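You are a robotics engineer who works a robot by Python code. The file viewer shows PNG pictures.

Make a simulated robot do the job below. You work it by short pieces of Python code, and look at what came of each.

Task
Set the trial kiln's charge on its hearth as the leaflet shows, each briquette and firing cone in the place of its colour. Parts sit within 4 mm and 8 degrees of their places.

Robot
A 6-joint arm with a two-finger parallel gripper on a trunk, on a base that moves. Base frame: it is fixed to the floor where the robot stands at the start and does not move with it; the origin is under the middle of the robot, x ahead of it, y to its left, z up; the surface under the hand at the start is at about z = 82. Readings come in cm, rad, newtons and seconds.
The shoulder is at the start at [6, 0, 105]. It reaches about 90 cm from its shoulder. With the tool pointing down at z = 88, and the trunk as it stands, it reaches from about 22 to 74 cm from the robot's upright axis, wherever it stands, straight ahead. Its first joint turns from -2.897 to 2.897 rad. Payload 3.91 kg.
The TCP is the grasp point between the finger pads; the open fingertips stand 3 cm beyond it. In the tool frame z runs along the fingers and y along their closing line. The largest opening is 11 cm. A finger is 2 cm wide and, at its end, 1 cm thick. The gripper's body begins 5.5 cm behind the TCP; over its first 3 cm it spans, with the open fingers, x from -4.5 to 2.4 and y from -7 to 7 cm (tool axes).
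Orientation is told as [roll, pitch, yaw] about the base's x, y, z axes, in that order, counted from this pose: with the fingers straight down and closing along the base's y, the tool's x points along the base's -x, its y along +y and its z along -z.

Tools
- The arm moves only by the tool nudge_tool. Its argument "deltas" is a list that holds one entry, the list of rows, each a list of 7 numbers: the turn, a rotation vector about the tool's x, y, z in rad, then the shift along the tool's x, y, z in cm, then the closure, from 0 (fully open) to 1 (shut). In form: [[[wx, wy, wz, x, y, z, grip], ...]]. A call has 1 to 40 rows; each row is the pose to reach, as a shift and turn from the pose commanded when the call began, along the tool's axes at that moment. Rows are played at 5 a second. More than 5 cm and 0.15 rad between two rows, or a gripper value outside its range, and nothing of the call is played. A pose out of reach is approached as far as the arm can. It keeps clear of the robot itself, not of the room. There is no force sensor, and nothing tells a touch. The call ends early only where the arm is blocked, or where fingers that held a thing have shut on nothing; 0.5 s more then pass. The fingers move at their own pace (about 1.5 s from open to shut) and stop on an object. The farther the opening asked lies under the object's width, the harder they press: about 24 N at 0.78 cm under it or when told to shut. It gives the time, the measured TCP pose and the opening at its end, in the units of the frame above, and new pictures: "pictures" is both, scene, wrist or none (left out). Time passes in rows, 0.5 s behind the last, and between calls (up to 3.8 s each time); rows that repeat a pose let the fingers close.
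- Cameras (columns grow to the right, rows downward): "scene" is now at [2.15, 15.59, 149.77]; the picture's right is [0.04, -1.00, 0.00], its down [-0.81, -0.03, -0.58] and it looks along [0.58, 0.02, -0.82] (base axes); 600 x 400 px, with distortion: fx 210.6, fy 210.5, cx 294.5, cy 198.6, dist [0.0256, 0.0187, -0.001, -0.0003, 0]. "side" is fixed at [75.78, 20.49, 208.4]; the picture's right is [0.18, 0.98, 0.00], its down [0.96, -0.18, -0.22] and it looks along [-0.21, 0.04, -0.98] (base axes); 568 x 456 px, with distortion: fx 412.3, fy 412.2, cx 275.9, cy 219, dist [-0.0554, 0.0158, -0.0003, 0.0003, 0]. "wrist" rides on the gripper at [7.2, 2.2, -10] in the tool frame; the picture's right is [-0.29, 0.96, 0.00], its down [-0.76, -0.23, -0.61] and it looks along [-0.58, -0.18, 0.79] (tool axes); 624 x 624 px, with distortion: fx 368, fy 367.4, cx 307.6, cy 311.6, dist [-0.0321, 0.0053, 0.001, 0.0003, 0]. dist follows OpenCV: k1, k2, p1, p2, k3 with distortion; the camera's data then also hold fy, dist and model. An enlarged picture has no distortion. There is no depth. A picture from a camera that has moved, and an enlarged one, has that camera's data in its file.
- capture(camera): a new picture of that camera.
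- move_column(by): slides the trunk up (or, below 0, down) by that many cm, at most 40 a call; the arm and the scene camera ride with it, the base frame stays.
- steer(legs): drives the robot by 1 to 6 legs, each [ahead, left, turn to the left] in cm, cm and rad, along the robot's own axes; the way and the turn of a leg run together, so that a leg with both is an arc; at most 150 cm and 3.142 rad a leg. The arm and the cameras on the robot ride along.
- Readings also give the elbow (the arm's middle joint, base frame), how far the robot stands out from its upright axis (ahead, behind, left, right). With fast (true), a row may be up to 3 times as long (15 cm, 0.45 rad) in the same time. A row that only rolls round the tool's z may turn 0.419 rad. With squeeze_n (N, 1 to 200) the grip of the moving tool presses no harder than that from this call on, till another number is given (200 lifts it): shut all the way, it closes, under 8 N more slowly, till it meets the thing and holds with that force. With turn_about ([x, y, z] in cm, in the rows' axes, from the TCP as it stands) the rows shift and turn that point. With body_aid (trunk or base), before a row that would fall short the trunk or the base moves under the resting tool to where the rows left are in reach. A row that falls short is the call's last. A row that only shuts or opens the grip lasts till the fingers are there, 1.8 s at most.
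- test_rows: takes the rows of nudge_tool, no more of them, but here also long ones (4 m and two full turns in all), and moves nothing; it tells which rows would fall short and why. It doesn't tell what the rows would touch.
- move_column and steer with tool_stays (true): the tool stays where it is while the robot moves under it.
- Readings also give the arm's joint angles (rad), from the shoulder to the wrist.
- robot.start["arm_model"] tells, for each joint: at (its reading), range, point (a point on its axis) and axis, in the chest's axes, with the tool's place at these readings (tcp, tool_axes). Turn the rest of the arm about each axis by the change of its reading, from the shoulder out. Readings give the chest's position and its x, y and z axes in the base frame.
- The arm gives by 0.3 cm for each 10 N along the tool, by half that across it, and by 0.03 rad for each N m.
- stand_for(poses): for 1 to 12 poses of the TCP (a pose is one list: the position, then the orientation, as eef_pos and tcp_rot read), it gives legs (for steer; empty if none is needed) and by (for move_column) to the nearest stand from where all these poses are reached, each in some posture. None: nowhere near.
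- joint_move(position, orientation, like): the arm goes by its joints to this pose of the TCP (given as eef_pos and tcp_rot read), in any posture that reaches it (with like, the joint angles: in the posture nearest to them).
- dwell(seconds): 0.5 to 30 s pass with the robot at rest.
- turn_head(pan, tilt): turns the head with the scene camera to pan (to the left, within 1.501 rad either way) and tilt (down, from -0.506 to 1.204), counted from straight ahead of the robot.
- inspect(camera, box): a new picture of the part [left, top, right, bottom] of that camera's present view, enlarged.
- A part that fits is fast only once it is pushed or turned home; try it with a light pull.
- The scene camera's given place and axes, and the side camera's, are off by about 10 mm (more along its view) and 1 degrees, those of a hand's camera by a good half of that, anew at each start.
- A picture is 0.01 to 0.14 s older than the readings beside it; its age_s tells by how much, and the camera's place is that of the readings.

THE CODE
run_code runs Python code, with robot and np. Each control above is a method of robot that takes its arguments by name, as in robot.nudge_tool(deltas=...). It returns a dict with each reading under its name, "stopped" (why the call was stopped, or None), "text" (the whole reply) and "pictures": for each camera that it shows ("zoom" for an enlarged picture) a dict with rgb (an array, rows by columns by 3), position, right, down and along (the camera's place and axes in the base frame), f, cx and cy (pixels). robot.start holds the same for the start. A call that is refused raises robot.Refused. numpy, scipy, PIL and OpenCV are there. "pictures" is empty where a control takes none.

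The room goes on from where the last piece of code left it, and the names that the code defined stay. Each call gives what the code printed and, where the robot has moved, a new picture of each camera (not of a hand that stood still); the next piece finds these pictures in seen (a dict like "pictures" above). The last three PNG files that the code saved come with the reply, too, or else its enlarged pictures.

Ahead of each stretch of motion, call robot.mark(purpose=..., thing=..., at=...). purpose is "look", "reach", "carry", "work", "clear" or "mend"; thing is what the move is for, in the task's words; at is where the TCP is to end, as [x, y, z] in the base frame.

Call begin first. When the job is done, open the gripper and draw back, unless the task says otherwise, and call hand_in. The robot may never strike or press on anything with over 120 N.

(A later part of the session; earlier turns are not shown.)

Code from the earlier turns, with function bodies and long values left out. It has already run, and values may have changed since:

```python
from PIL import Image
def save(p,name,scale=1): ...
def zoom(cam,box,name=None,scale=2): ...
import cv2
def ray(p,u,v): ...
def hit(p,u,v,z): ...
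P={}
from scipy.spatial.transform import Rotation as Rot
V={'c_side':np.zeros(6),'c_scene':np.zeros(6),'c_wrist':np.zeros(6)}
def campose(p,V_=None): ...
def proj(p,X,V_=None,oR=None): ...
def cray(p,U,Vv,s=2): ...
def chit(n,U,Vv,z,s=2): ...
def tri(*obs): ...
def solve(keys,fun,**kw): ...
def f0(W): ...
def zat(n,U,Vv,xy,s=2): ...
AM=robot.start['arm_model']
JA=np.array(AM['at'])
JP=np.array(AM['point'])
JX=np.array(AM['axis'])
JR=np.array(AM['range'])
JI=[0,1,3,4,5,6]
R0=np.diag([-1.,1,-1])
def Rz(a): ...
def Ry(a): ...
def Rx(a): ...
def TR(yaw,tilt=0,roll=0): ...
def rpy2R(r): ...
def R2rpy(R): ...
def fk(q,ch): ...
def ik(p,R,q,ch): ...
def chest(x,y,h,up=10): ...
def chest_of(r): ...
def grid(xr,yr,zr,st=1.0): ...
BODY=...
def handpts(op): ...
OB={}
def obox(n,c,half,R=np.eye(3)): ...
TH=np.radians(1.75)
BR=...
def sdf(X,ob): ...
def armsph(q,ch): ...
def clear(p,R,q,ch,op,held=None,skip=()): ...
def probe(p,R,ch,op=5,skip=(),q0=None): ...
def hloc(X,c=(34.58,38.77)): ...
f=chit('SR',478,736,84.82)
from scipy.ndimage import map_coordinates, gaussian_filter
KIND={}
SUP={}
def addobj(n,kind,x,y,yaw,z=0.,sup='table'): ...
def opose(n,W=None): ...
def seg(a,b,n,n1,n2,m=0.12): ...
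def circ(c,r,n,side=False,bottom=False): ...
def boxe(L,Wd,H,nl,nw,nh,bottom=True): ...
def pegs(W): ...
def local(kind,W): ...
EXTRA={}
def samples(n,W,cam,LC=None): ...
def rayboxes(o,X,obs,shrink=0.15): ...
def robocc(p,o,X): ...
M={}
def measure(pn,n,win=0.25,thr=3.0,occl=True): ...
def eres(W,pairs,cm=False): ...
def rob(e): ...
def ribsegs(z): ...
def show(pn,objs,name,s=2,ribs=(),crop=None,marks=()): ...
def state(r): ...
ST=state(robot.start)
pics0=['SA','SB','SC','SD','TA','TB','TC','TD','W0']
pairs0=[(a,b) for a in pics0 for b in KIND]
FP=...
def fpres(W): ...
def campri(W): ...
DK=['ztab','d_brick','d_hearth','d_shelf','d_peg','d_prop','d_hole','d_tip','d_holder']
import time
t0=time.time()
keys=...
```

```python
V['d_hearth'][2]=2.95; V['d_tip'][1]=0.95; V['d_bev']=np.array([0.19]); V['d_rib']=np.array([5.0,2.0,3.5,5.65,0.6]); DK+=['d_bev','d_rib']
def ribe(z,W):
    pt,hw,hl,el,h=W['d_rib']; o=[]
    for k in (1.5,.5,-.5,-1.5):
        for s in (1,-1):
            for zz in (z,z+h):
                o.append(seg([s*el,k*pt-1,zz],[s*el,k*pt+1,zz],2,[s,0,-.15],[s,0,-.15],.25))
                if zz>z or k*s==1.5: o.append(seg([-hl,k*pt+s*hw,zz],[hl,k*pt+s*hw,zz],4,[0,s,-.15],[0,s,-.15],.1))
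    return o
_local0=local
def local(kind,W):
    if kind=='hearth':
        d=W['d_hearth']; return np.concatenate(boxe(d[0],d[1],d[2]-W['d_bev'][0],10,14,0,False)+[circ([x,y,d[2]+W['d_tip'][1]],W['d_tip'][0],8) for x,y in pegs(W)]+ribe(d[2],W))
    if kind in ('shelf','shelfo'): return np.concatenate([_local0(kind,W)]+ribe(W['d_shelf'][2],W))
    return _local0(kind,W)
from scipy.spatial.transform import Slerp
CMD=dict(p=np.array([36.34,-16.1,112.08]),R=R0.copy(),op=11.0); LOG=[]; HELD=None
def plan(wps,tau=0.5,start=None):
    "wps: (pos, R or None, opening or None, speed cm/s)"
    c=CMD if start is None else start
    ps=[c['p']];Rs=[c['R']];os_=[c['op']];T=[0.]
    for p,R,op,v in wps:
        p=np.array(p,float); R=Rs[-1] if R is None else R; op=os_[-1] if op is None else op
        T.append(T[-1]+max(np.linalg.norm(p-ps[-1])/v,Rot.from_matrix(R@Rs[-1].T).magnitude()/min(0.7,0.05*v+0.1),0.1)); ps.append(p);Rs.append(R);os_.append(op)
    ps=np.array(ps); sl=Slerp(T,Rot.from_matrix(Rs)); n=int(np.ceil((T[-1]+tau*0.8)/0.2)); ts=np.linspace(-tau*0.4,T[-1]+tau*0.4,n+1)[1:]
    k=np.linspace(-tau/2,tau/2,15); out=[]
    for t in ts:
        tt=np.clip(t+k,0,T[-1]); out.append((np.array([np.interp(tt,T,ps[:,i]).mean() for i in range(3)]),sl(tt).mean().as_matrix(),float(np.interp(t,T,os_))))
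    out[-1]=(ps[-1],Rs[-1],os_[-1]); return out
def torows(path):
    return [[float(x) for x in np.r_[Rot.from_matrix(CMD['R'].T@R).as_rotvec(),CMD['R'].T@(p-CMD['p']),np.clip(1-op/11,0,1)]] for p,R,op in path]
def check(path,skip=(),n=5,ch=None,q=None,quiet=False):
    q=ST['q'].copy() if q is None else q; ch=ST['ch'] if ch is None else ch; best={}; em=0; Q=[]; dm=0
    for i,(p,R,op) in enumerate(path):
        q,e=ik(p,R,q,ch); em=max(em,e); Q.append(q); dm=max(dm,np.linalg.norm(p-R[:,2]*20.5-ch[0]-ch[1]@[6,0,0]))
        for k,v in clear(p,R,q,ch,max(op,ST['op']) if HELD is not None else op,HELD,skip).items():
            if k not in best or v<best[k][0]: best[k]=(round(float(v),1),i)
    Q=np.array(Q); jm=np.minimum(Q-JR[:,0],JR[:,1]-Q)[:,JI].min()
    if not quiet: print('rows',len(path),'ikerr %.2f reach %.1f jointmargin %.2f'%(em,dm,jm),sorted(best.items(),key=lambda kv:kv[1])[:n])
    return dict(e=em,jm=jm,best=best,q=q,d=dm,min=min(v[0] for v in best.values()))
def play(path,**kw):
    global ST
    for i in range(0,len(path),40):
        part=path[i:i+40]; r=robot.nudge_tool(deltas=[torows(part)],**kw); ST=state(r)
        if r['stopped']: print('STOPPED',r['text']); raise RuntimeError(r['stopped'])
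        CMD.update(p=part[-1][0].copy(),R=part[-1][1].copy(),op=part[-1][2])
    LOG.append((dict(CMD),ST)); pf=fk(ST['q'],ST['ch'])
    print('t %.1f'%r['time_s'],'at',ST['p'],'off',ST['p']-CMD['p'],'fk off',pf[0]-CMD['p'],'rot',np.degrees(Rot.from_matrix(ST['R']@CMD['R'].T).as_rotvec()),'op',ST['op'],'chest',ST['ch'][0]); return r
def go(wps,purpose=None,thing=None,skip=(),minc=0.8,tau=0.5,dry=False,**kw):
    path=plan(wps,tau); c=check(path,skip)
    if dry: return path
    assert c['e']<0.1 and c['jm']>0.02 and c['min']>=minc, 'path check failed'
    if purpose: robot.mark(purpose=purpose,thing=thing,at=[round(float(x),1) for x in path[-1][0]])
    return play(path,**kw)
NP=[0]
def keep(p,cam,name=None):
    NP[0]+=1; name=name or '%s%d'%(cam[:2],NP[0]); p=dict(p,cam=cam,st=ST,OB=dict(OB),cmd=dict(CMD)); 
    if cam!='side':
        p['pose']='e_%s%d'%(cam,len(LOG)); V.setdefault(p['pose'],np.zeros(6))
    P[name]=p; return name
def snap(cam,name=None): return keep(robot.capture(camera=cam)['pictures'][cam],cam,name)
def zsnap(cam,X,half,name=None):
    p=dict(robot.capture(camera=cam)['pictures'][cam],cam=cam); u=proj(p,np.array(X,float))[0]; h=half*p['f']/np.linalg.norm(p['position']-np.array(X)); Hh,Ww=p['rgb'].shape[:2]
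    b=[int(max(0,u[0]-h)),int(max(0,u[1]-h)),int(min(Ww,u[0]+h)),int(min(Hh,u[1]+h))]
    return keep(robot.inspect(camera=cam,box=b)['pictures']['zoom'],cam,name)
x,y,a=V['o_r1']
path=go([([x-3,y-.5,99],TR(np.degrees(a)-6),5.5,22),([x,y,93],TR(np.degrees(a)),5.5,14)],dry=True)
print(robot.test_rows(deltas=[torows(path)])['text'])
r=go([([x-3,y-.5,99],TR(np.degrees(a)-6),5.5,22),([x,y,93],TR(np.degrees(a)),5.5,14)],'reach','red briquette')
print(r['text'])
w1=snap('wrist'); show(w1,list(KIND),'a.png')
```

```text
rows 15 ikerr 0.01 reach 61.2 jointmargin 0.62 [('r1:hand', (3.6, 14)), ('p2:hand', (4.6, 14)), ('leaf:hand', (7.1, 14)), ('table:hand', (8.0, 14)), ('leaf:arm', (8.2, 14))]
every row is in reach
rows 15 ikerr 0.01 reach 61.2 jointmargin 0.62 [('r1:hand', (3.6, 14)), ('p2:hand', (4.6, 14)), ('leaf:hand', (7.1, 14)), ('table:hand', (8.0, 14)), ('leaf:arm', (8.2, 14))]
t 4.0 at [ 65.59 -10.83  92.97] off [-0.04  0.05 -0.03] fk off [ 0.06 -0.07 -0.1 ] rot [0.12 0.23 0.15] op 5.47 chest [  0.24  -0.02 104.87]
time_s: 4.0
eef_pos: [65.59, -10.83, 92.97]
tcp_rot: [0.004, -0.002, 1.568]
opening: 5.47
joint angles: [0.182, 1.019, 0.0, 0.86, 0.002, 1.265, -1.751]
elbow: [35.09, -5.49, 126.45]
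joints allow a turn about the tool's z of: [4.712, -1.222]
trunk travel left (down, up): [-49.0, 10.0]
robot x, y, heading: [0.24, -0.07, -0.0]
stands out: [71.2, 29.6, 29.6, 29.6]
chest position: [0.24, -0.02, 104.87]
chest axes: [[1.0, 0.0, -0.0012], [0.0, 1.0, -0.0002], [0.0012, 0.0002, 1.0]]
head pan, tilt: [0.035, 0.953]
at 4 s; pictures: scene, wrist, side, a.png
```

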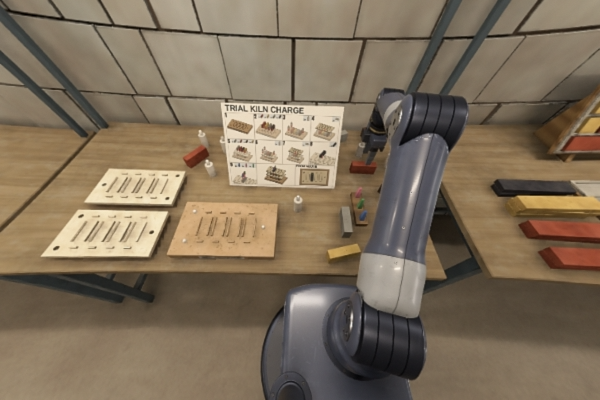

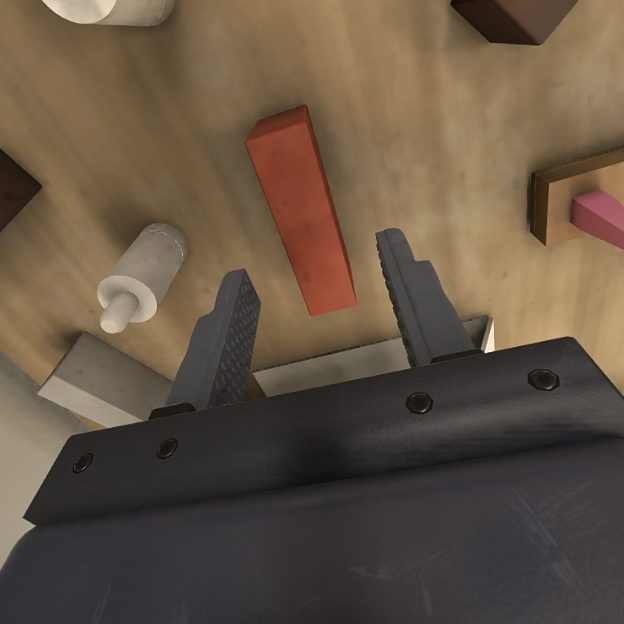

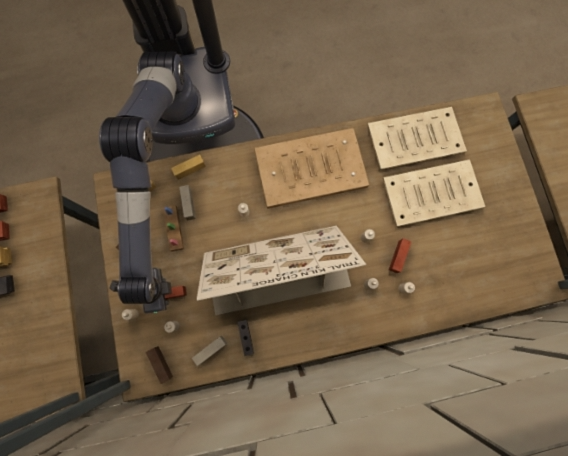

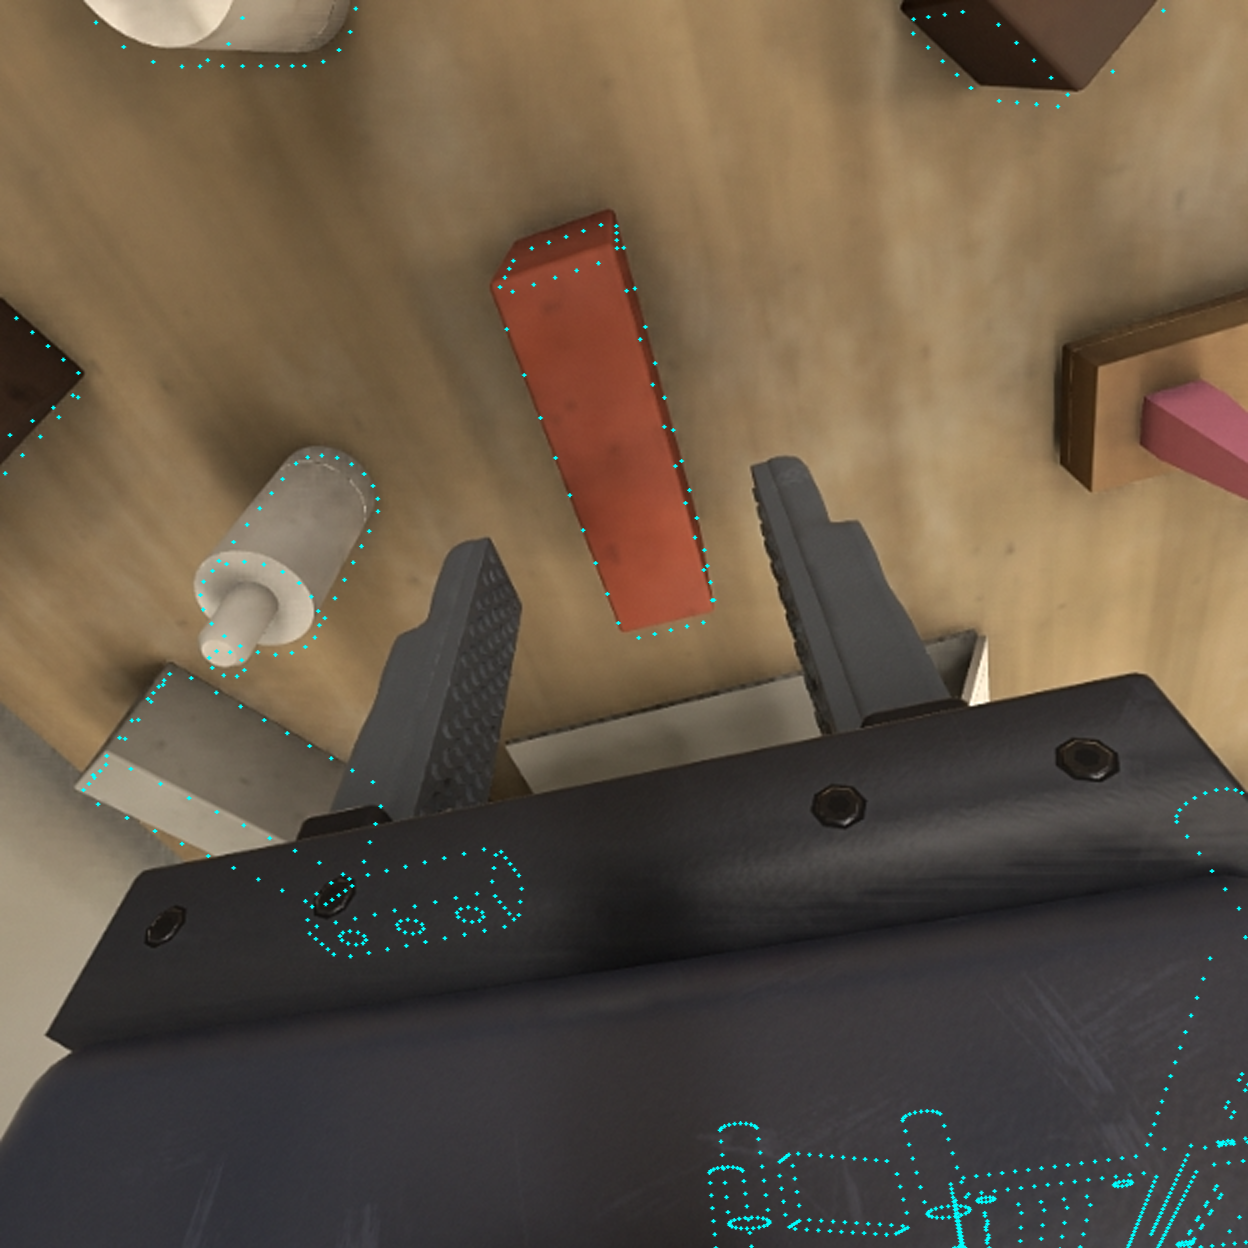

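```python
WC=np.array([7.2,2.2,-10.]); _u=WC[:2]/np.linalg.norm(WC[:2]); _al=np.r_[-_u*0.6075,0.7943]; _al/=np.linalg.norm(_al); _ri=np.array([-_u[1],_u[0],0]); WR=np.stack([_ri,np.cross(_al,_ri),_al],1)
def retool(p,verbose=False):
    "put the hand camera on my best estimate of the tool pose"
    if 'raw' not in p: p['raw']=(np.array(p['position']),np.array([p['right'],p['down'],p['along']]).T)
    Rc=Rot.from_matrix(p['raw'][1]@WR.T).as_matrix(); pc=p['raw'][0]-Rc@WC; st=p['st']; c=p['cmd']; pf,Rf,_,_=fk(st['q'],st['ch'])
    dv=lambda R:Rot.from_matrix(R@c['R'].T).as_rotvec()
    if verbose: print('cam',pc-c['p'],np.degrees(dv(Rc)),'eef',st['p']-c['p'],np.degrees(dv(st['R'])),'fk',pf-c['p'],np.degrees(dv(Rf)))
    t=(pc+st['p']+c['p'])/3; R=Rot.from_rotvec((dv(Rc)+dv(st['R'])+dv(Rf))/3).as_matrix()@c['R']
    p['tool']=(t,R); p['position']=t+R@WC; Rw=R@WR; p['right'],p['down'],p['along']=Rw.T; p.pop('_R',None)
c0=dict(p=np.array([36.34,-16.1,112.08]),R=R0.copy(),op=11.0)
for n in ('W0','WF','Wf0'):
    P[n]['cmd']=c0; P[n]['pose']='e_wrist0'; retool(P[n],n=='W0')
V['e_wrist0']=np.zeros(6); retool(P[w1],True)
_keep=keep
def keep(p,cam,name=None):
    n=_keep(p,cam,name)
    if cam=='wrist': retool(P[n])
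    return n
def toolpose(pn,W=None):
    W=V if W is None else W
    p=P[pn]; t,R=p['tool']; d=W[p['pose']]; R=Rot.from_rotvec(d[3:]).as_matrix()@R
    return p['position']+d[:3]-R@WC,R
FP=[('SG',638,630,[-1,-5.5,3],'W0'),('TG',442,748,[-1,-5.5,3],'W0'),('SG',666,688,[1,-5.5,3],'W0'),('W0',826,717,[1,5.5,3],'W0'),('W0',835,855,[-1,5.5,3],'W0'),('WF',886,171,[1,-5.5,3],'W0'),('WF',1022,395,[-1,-5.5,3],'W0'),(w1,487,537,[1,-2.74,3],w1),(w1,523,606,[-1,-2.74,3],w1),(w1,751,466,[1,2.74,3],w1)]
def fpres(W):
    o=[]
    for pn,U,Vv,x,wn in FP:
        t,R=toolpose(wn,W); X=t+R@np.array(x); d=np.linalg.norm(X-P[pn]['position'])
        o+=list((proj(P[pn],X,W)[0]-[(U+.5)/2-.5,(Vv+.5)/2-.5])*d/P[pn]['f']/(0.04 if P[pn]['cam']=='wrist' else 0.1))
    return np.array(o)
PS=np.array([.07,.07,.07,.002,.002,.002])
ALLP=list(pairs0)+[('Wf0',n) for n in ('y1','y2','g1','b1','r1')]
def gfit(newpairs,wins=(0.45,0.25,0.15),extra=(),verbose=True,re_all=False):
    for pr in newpairs:
        if pr not in ALLP: ALLP.append(pr)
    for win in wins:
        for pr in (ALLP if re_all and win==wins[-1] else newpairs): measure(*pr,win=win)
        prs=[pr for pr in ALLP if pr in M]; ek=sorted({P[a]['pose'] for a,b in prs if 'pose' in P[a]})
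        ok=['z_shA','z_shB']+DK+sorted({'o_'+b for a,b in prs})+list(extra); V0={k:V[k].copy() for k in ok}
        solve(['c_side','c_scene','c_wrist']+ek+ok,lambda W:np.r_[0.4*rob(eres(W,prs)),fpres(W),campri(W),np.concatenate([W[k]/PS for k in ek]),np.concatenate([(W[k]-V0[k])/1. for k in ok])],max_nfev=6)
    e=eres(V,newpairs,True); print('n',len(e),'med',np.median(np.abs(e)).round(3),'fp',np.abs(fpres(V)).max().round(1))
    if verbose:
        for k in ['c_side','c_scene','c_wrist']+ek+ok: pv(k)
def pv(k): print(k,V[k] if k[0] not in 'oce' else (np.r_[V[k][:2],np.degrees(V[k][2])] if k[0]=='o' else np.r_[V[k][:3],np.degrees(V[k][3:])]))
for pr in pairs0: measure(*pr,win=0.15)
gfit([(w1,n) for n in ('r1','p1','p2','g2','b2','b1')],re_all=True)
show(w1,['r1','p1','p2','g2','b2','b1'],'a.png'); show('SA',['hearth'],'c.png',ribs=['hearth'])
```

```text
cam [ 0.12 -0.03 -0.08] [-0.08  0.07  0.14] eef [0.01 0.1  0.07] [ 0.06 -0.06  0.11] fk [ 0.   -0.14 -0.03] [-0.02 -0.02  0.01]
cam [-0.03 -0.03 -0.16] [0.19 0.26 0.26] eef [-0.04  0.05 -0.03] [0.12 0.23 0.15] fk [ 0.06 -0.07 -0.1 ] [0.13 0.18 0.18]
n 127 med 0.009 fp 1.8
c_side [-0.42  0.   -0.2  -0.31 -0.08 -0.03]
c_scene [-0.11  0.39  0.92 -0.08  0.38 -1.28]
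c_wrist [-0.24 -0.22 -0.65 -0.14 -0.11 -0.17]
e_wrist0 [ 0.03 -0.01  0.01  0.03 -0.01 -0.03]
e_wrist1 [-0.03  0.01  0.    0.01  0.01  0.01]
z_shA [1.8]
z_shB [1.79]
ztab [81.94]
d_brick [9.9  2.74 4.64]
d_hearth [19.84 32.79  2.88]
d_shelf [15.92 28.9   1.16]
d_peg [ 5.48 12.15]
d_prop [1.49 6.11 8.23]
d_hole [0.69]
d_tip [0.41 1.03]
d_holder [9.94 2.99 2.38 3.19 0.63]
d_bev [0.11]
d_rib [4.98 1.98 3.5  5.64 0.68]
o_b1 [ 52.37 -20.16  40.83]
o_b2 [ 85.57 -16.24  18.02]
o_g1 [39.21 -1.39  0.81]
o_g2 [ 84.17  -1.25 117.4 ]
o_hearth [34.59 38.84  1.79]
o_holder [82.57  9.61  2.17]
o_p1 [ 69.96 -22.64   1.96]
o_p2 [ 75.56 -10.94   1.46]
o_p3 [44.92 15.5   1.28]
o_p4 [59.69 51.2  -2.6 ]
o_p5 [74.   48.93  0.14]
o_p6 [77.12 59.13  1.77]
o_r1 [ 65.79 -10.97  89.68]
o_r2 [ 67.39  59.69 -32.83]
o_shA [30.98 74.58  1.79]
o_shB [ 49.89  75.18 181.8 ]
o_y1 [ 27.7    0.55 106.22]
o_y2 [ 32.73 -15.94 119.97]
at 4 s; pictures: a.png, c.png
```

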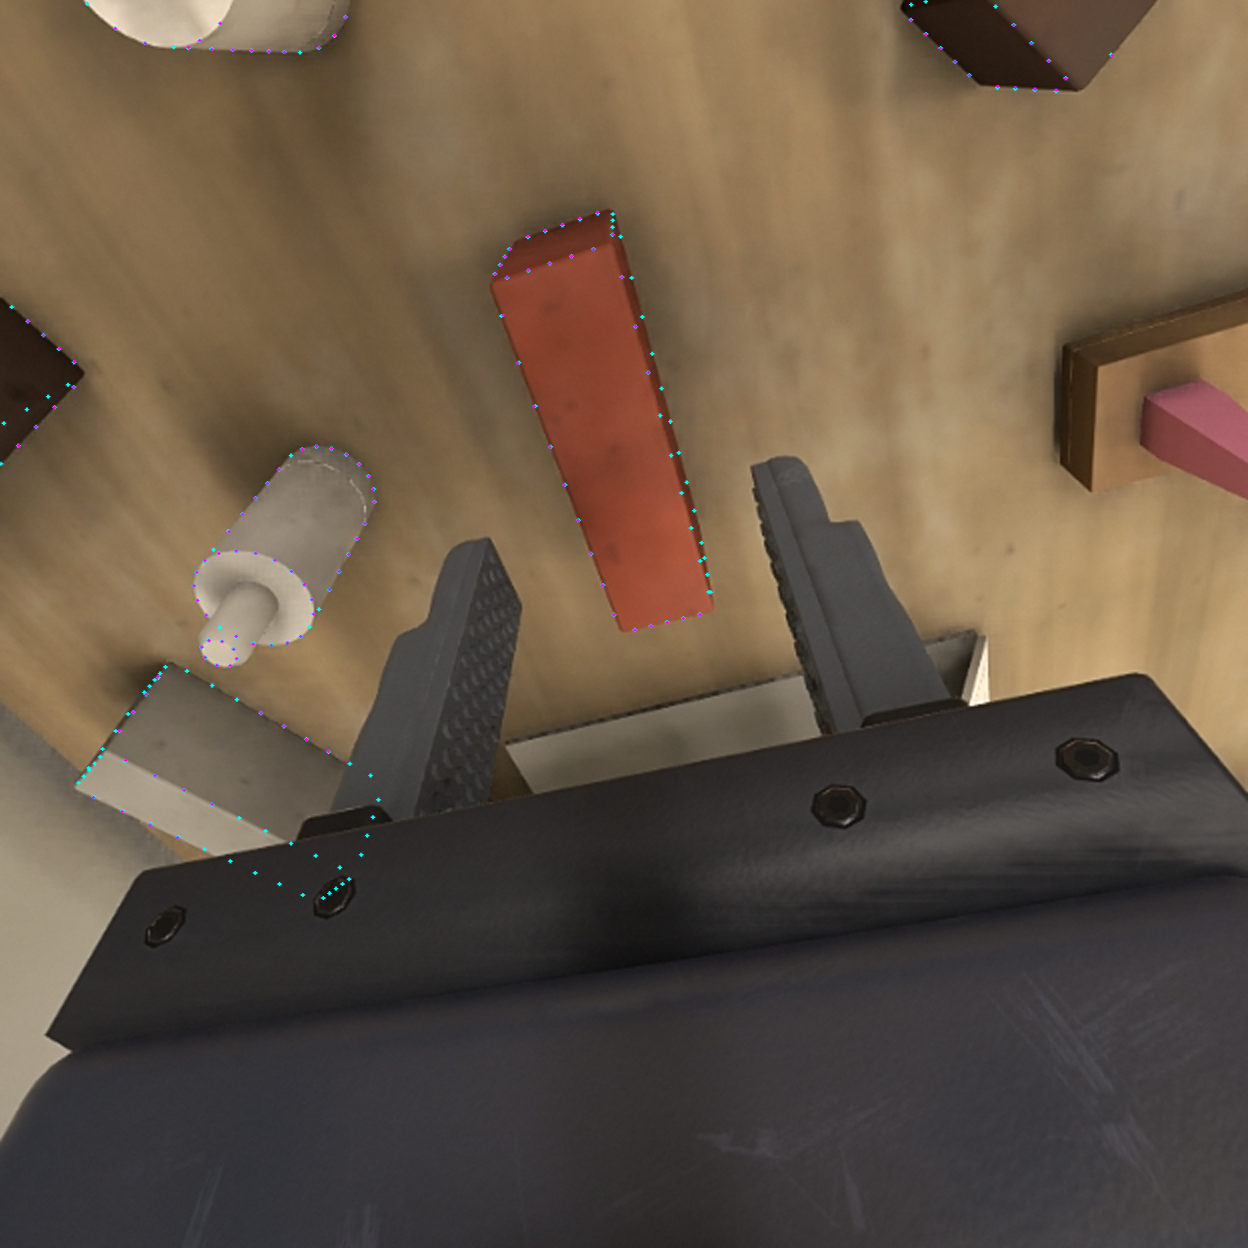

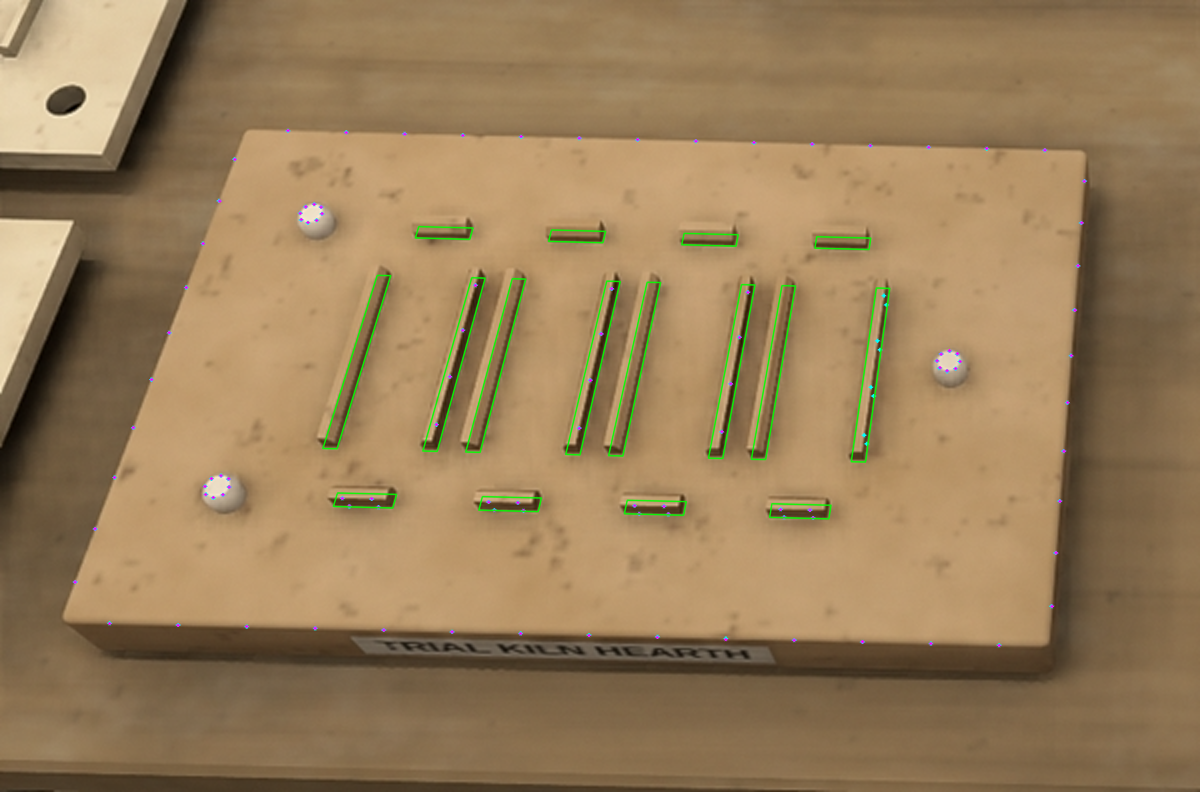

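```python
def grab(wps,thing,skip,close=0.0,minc=0.5,**kw):
    path=plan(wps,0.4); c=check(path,skip); assert c['e']<0.1 and c['min']>=minc
    robot.mark(purpose='reach',thing=thing,at=[round(float(x),1) for x in path[-1][0]])
    return play(path+[(path[-1][0],path[-1][1],close)],**kw)
def slot(i,base='hearth'):
    t,R=opose(base); z=V['d_hearth'][2] if base=='hearth' else V['d_shelf'][2]
    return t+R@np.array([0,(1.5-i)*5.0,z]),np.degrees(V['o_'+base][2])
x,y,a=V['o_r1']
r=grab([([x,y,87.45],TR(np.degrees(a)),4.8,9)],'red briquette',['r1'])
assert 2.3<ST['op']<3.1
wg=snap('wrist')
def newobj(n,kind,t,yaw,sup='abs'): addobj(n,kind,t[0],t[1],yaw,t[2],sup)
def fitobj(n,pns,free=('o','z'),wins=(0.35,0.2,0.12),pri=0.5,thr=3.0):
    for win in wins:
        prs=[(pn,n) for pn in pns]
        for pr in prs: measure(*pr,win=win,thr=thr)
        ks=[f+'_'+n for f in free]; V0={k:V[k].copy() for k in ks}
        solve(ks,lambda W:np.r_[rob(eres(W,prs)),np.concatenate([(W[k]-V0[k])/(pri if k[0]!='t' else 0.05) for k in ks])],max_nfev=10)
    e=eres(V,prs,True); t,R=opose(n); print(n,t,'yaw %.1f'%np.degrees(V['o_'+n][2]),'tilt',np.degrees(V['t_'+n]),'n',len(e),'med %.3f'%np.median(np.abs(e)),'p90 %.3f'%np.percentile(np.abs(e),90))
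newobj('r1@g','brick',opose('r1')[0],np.degrees(a)); fitobj('r1@g',[wg])
t,R=toolpose(wg); print('in tool',R.T@(opose('r1@g')[0]-t))
BRK=grid((-5,5),(-1.4,1.4),(0.8,5.45)); HELD=BRK; OB.pop('r1')
s,ya=slot(0)
r=go([([x,y,90.5],None,None,10),([x-6,y,99],TR(80),None,20),([44,8,100],TR(40),None,23),([s[0]+.5,s[1]-4,98],TR(ya+2),None,23),([s[0],s[1],92.2],TR(ya),None,12)],'carry','red briquette',skip=['table'])
w2=snap('wrist')
newobj('r1@h','brick',CMD['p']-[0,0,5.5],ya); fitobj('r1@h',[w2]); show(w2,['hearth','shA','shB','r1@h'],'a.png',ribs=['hearth'])
```

```text
rows 5 ikerr 0.00 reach 60.9 jointmargin 0.76 [('table:hand', (2.5, 4)), ('p2:hand', (3.1, 4)), ('p1:hand', (6.6, 4)), ('leaf:arm', (6.8, 4)), ('leaf:hand', (7.1, 2))]
t 6.1 at [ 65.74 -11.06  87.52] off [-0.05 -0.09  0.07] fk off [-0.02 -0.08 -0.03] rot [0.06 0.06 0.21] op 2.76 chest [  0.24  -0.03 104.88]
r1@g [ 65.8  -11.01  81.88] yaw 89.6 tilt [0. 0.] n 24 med 0.013 p90 0.035
in tool [ 0.04 -0.02  5.61]
rows 23 ikerr 0.01 reach 60.7 jointmargin 0.78 [('hearth:held', (1.9, 22)), ('p2:hand', (3.7, 0)), ('leaf:held', (3.8, 6)), ('p3:held', (3.9, 12)), ('hearth:hand', (4.3, 22))]
t 11.4 at [34.18 46.34 92.27] off [-0.17  0.01  0.07] fk off [-0.17 -0.25  0.11] rot [ 0.22  0.35 -0.19] op 2.75 chest [  0.05  -0.   104.95]
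r1@h [34.07 46.5  87.27] yaw 1.7 tilt [0. 0.] n 19 med 0.013 p90 0.025
at 11 s; pictures: scene, wrist, side, a.png
```

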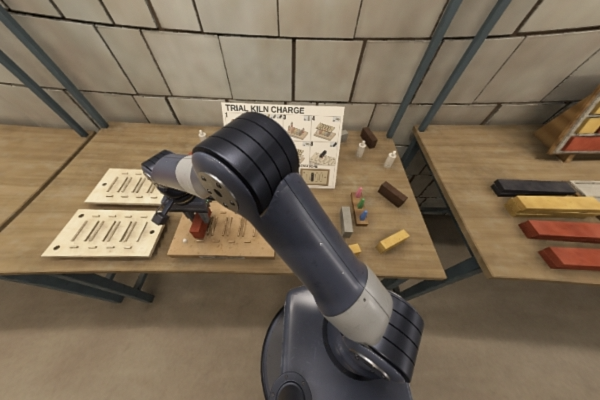

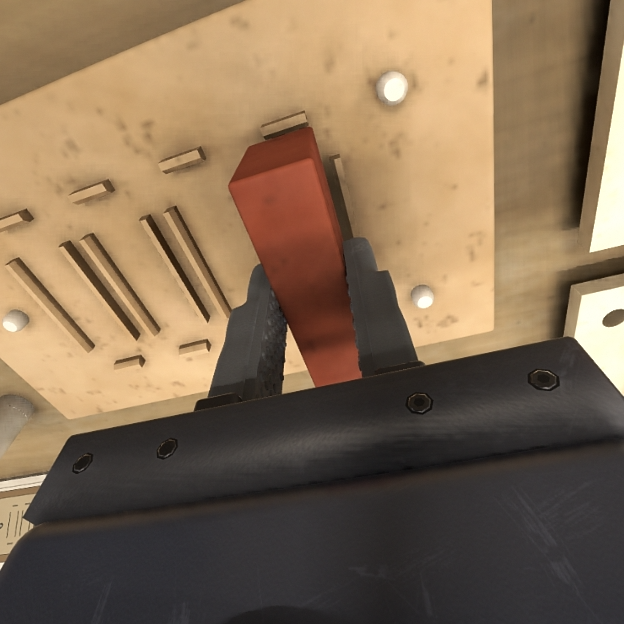

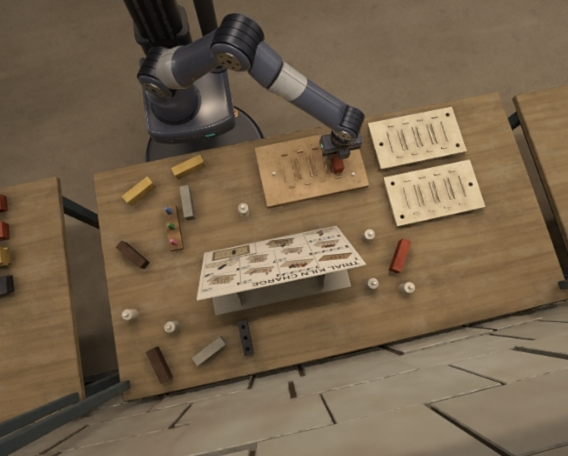

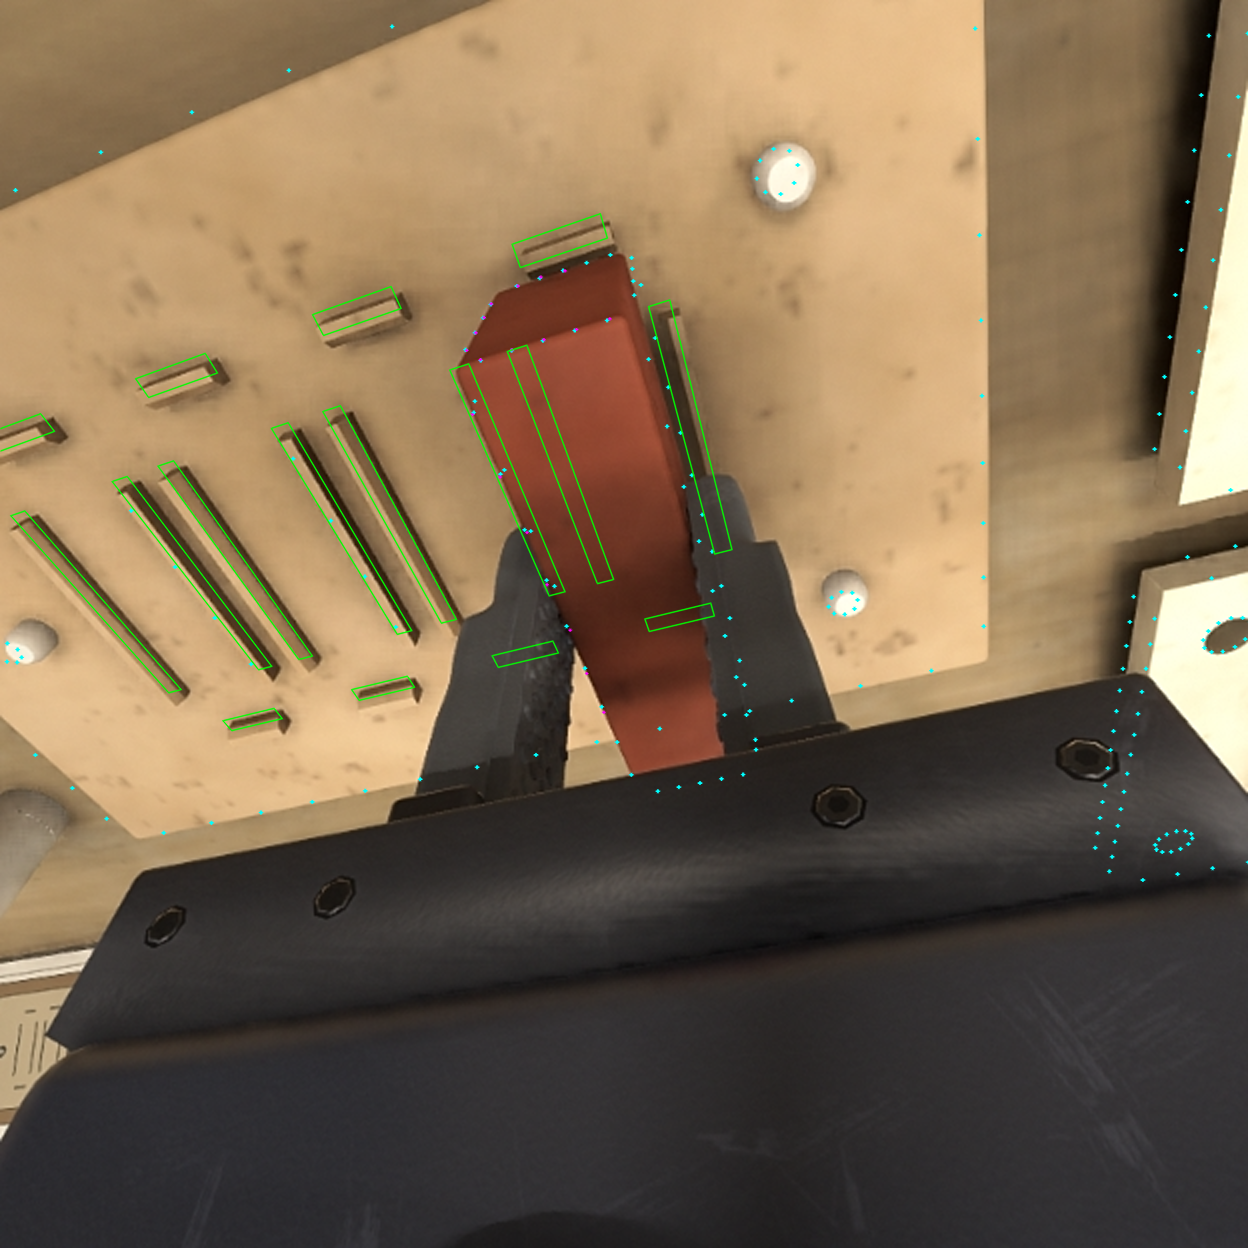

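```python
t,R=toolpose(w2); P[w2]['OB']['r1']=(t+R@[0,0,3.25],np.array([5,1.4,2.35]),R)
retool(P[w2],True)
gfit([(w2,n) for n in ('hearth','shA','shB')])
def inhand(n,wn,kind,loc,yaw0=0,free=('o',),others=(),**kw):
    t,R=toolpose(wn); newobj(n,kind,t+R@np.array(loc,float),np.degrees(R2rpy(R)[2])+yaw0)
    for pn in [wn]+list(others): M.pop((pn,n),None)
    fitobj(n,[wn]+list(others),free,**kw); l=R.T@(opose(n)[0]-t); print('  in tool',l,'dyaw %.1f'%(np.degrees(V['o_'+n][2]-R2rpy(R)[2])-yaw0)); return l
inhand('r1@g',wg,'brick',[0,0,toolpose(wg)[0][2]-V['ztab'][0]])
inhand('r1@h',w2,'brick',[0,0,5.55])
s1=zsnap('scene',CMD['p']-[0,0,4],12); t1=zsnap('side',CMD['p']-[0,0,4],12)
inhand('r1@h',w2,'brick',[0,0,5.55],free=('o','z','t'),others=[s1,t1])
print(slot(0))
show(w2,['hearth','shA','shB','r1@h'],'a.png',ribs=['hearth'],crop=(0,0,624,440)); show(s1,['hearth','r1@h'],'b.png'); show(wg,['r1@g'],'c.png',crop=(0,0,624,440))
```

```text
cam [-0.15 -0.06  0.04] [-0.02  0.23  0.03] eef [-0.17  0.01  0.07] [ 0.22  0.35 -0.19] fk [-0.17 -0.25  0.11] [ 0.02  0.25 -0.14]
n 64 med 0.028 fp 1.9
c_side [-0.42  0.01 -0.2  -0.31 -0.08 -0.03]
c_scene [-0.11  0.39  0.92 -0.08  0.39 -1.28]
c_wrist [-0.25 -0.22 -0.65 -0.14 -0.11 -0.18]
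e_wrist0 [ 0.03 -0.01  0.01  0.03 -0.01 -0.04]
e_wrist1 [-0.03  0.01 -0.    0.01  0.01  0.01]
e_wrist3 [-0.06 -0.09  0.01 -0.12  0.03 -0.03]
z_shA [1.8]
z_shB [1.79]
ztab [81.94]
d_brick [9.9  2.74 4.64]
d_hearth [19.84 32.8   2.87]
d_shelf [15.92 28.9   1.17]
d_peg [ 5.48 12.15]
d_prop [1.49 6.11 8.23]
d_hole [0.69]
d_tip [0.41 1.03]
d_holder [9.94 2.99 2.38 3.19 0.63]
d_bev [0.1]
d_rib [4.98 1.99 3.5  5.63 0.68]
o_b1 [ 52.37 -20.16  40.83]
o_b2 [ 85.57 -16.24  18.02]
o_g1 [39.21 -1.39  0.81]
o_g2 [ 84.17  -1.25 117.41]
o_hearth [34.59 38.84  1.79]
o_holder [82.57  9.62  2.16]
o_p1 [ 69.96 -22.64   1.95]
o_p2 [ 75.56 -10.94   4.84]
o_p3 [44.92 15.5   4.47]
o_p4 [59.69 51.2  -2.34]
o_p5 [74.   48.93  0.28]
o_p6 [77.12 59.13 -0.36]
o_r1 [ 65.79 -10.97  89.69]
o_r2 [ 67.39  59.69 -32.83]
o_shA [30.98 74.58  1.78]
o_shB [ 49.89  75.18 181.8 ]
o_y1 [ 27.7    0.55 106.22]
o_y2 [ 32.73 -15.94 119.97]
r1@g [ 65.79 -11.03  81.94] yaw 89.6 tilt [0. 0.] n 24 med 0.014 p90 0.035
  in tool [ 0.05 -0.01  5.55] dyaw -0.3
r1@h [34.14 46.2  86.69] yaw 1.7 tilt [0. 0.] n 26 med 0.017 p90 0.059
  in tool [ 0.01 -0.    5.55] dyaw 0.0
r1@h [34.03 46.11 86.66] yaw 1.7 tilt [-0.68  0.31] n 70 med 0.019 p90 0.105
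  in tool [ 0.13 -0.09  5.59] dyaw 0.1
(array([34.36, 46.34, 84.81]), np.float64(1.7879352963165935))
at 11 s; pictures: a.png, b.png, c.png
```

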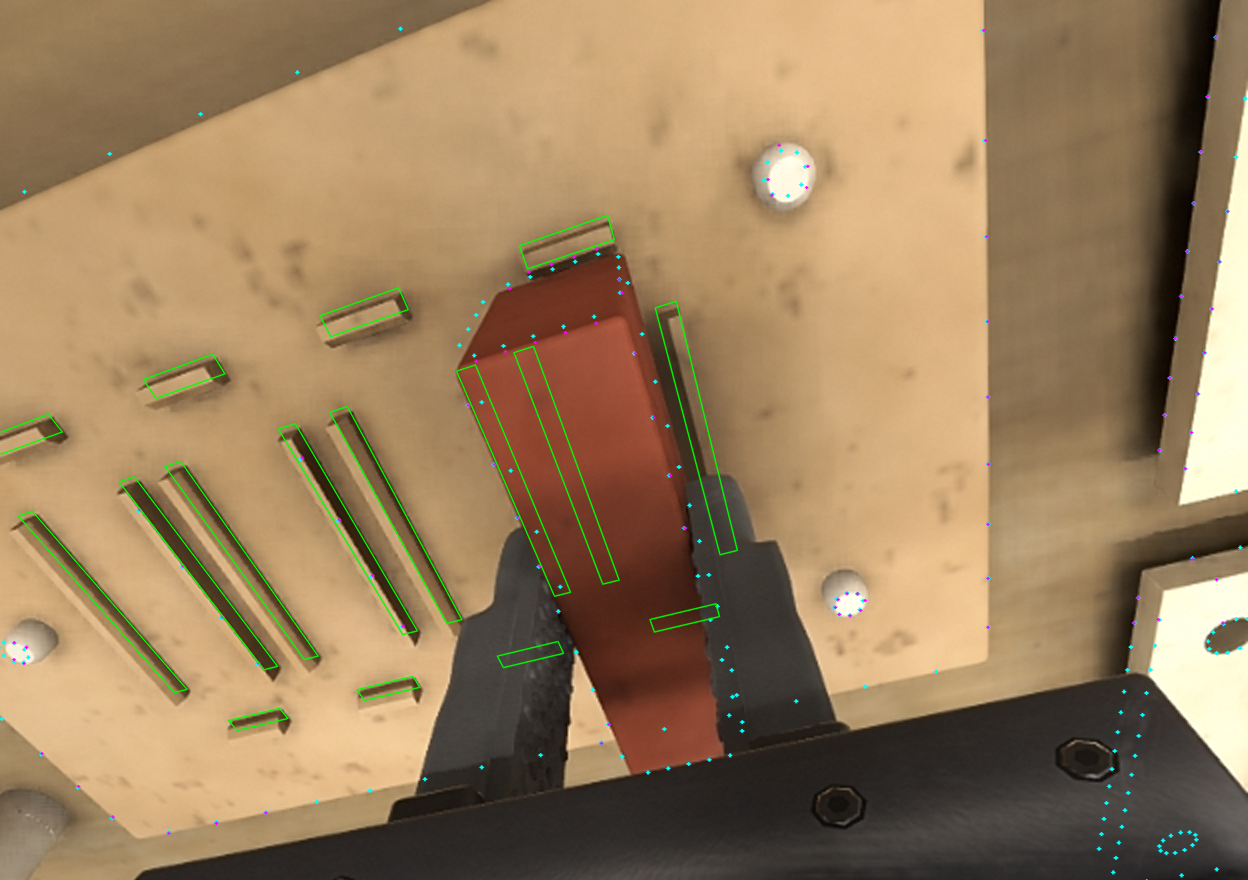

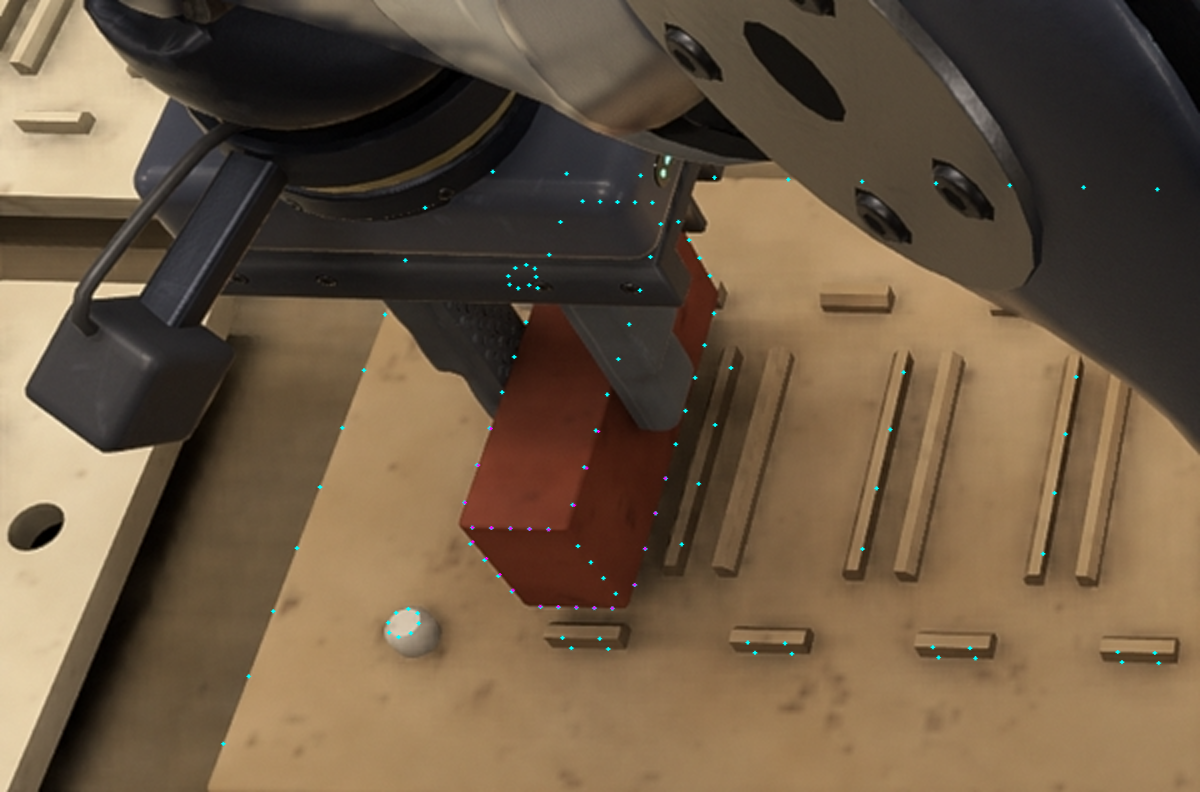

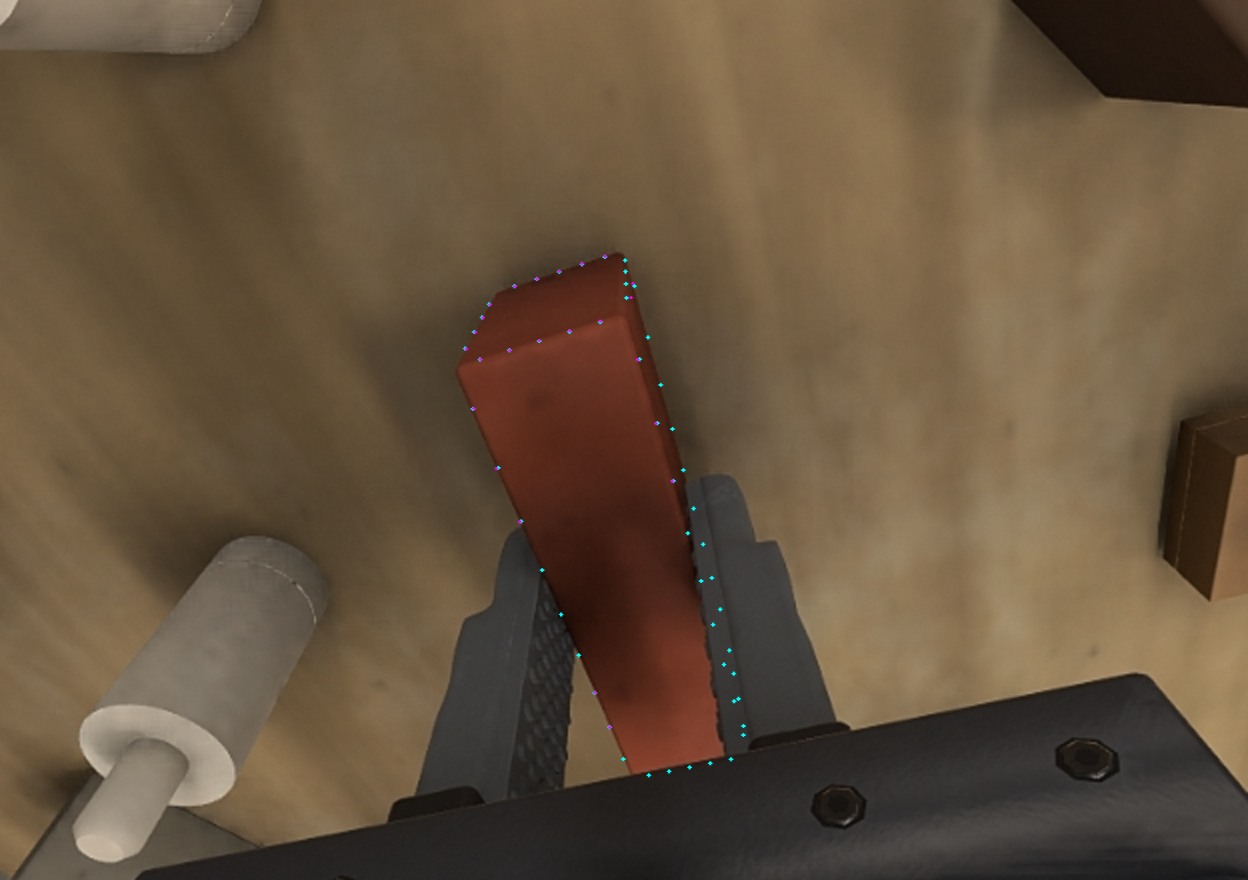

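```python
def register(pn,objs,wins=(0.7,0.45,0.3,0.15),pri=(.5,.5,.2,.005,.005,.01)):
    pns=[pn] if isinstance(pn,str) else list(pn); k=P[pns[0]]['pose']; prs=[(a,n) for a in pns for n in objs]; v0=V[k].copy()
    for win in wins:
        for pr in prs: measure(*pr,win=win)
        sc=max(1,win/0.12)
        solve([k],lambda W:np.r_[rob(eres(W,prs)/sc),(W[k]-v0)/np.array(pri)],max_nfev=10)
    e=eres(V,prs,True); print('reg',k,V[k][:3],np.degrees(V[k][3:]),'n',len(e),'med %.3f p90 %.3f'%(np.median(np.abs(e)),np.percentile(np.abs(e),90)))
V[P[w2]['pose']][:]=0
register(w2,['hearth','shA','shB'])
show(w2,['hearth','shA','shB'],'a.png',ribs=['hearth'],crop=(0,0,624,440))
register(s1,['hearth','shA','shB'],wins=(.3,.15),pri=(.1,.1,.1,.002,.002,.002))
gfit([(w2,n) for n in ('hearth','shA','shB')],wins=(0.15,0.15))
inhand('r1@h',w2,'brick',[0,0,5.55])
register(s1,['hearth','shA','shB'],wins=(.3,.15),pri=(.1,.1,.1,.002,.002,.002))
fitobj('r1@h',[s1,t1]); print(slot(0))
show(w2,['hearth','shA','shB'],'b.png',ribs=['hearth'],crop=(0,0,624,440))
```

```text
reg e_wrist3 [-0.24 -0.18  0.05] [-0.01 -0.16 -0.02] n 81 med 0.015 p90 0.032
reg e_scene3 [-0.   -0.01  0.  ] [ 0.01 -0.    0.  ] n 41 med 0.006 p90 0.011
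n 80 med 0.01 fp 1.9
c_side [-0.39  0.12 -0.35 -0.31 -0.05  0.12]
c_scene [-0.31  0.33  0.9  -0.09  0.48 -1.15]
c_wrist [-0.23 -0.23 -0.66 -0.16 -0.17 -0.06]
e_wrist0 [ 0.02  0.03 -0.    0.06  0.02 -0.06]
e_wrist1 [ 0.01 -0.   -0.03 -0.01 -0.   -0.02]
e_wrist3 [-0.04 -0.03  0.05 -0.01 -0.01 -0.02]
z_shA [1.8]
z_shB [1.79]
ztab [81.88]
d_brick [9.92 2.74 4.65]
d_hearth [19.86 32.84  2.9 ]
d_shelf [15.94 28.94  1.17]
d_peg [ 5.49 12.17]
d_prop [1.49 6.12 8.24]
d_hole [0.69]
d_tip [0.41 1.  ]
d_holder [9.95 2.99 2.39 3.19 0.63]
d_bev [0.13]
d_rib [4.99 1.99 3.5  5.65 0.69]
o_b1 [ 52.37 -20.15  40.66]
o_b2 [ 85.64 -16.32  17.86]
o_g1 [39.24 -1.32  0.66]
o_g2 [ 84.28  -1.3  117.22]
o_hearth [34.73 38.98  1.62]
o_holder [82.7   9.59  2.  ]
o_p1 [ 69.98 -22.68   4.81]
o_p2 [ 75.62 -10.98   2.38]
o_p3 [45.01 15.58  0.96]
o_p4 [59.9  51.29 -5.35]
o_p5 [74.22 48.98  2.79]
o_p6 [77.38 59.18 -0.97]
o_r1 [ 65.83 -10.98  89.51]
o_r2 [ 67.64  59.77 -32.99]
o_shA [31.21 74.79  1.63]
o_shB [ 50.15  75.34 181.64]
o_y1 [ 27.72   0.66 106.06]
o_y2 [ 32.72 -15.87 119.82]
r1@h [34.17 46.28 86.74] yaw 1.6 tilt [0. 0.] n 24 med 0.011 p90 0.045
  in tool [ 0.01 -0.01  5.55] dyaw -0.1
reg e_scene3 [-0.   -0.02  0.  ] [ 0.01 -0.01  0.02] n 36 med 0.006 p90 0.013
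r1@h [34.21 46.27 86.66] yaw 1.7 tilt [0. 0.] n 49 med 0.013 p90 0.038
(array([34.52, 46.48, 84.79]), np.float64(1.6198683064566066))
at 11 s; pictures: a.png, b.png
```

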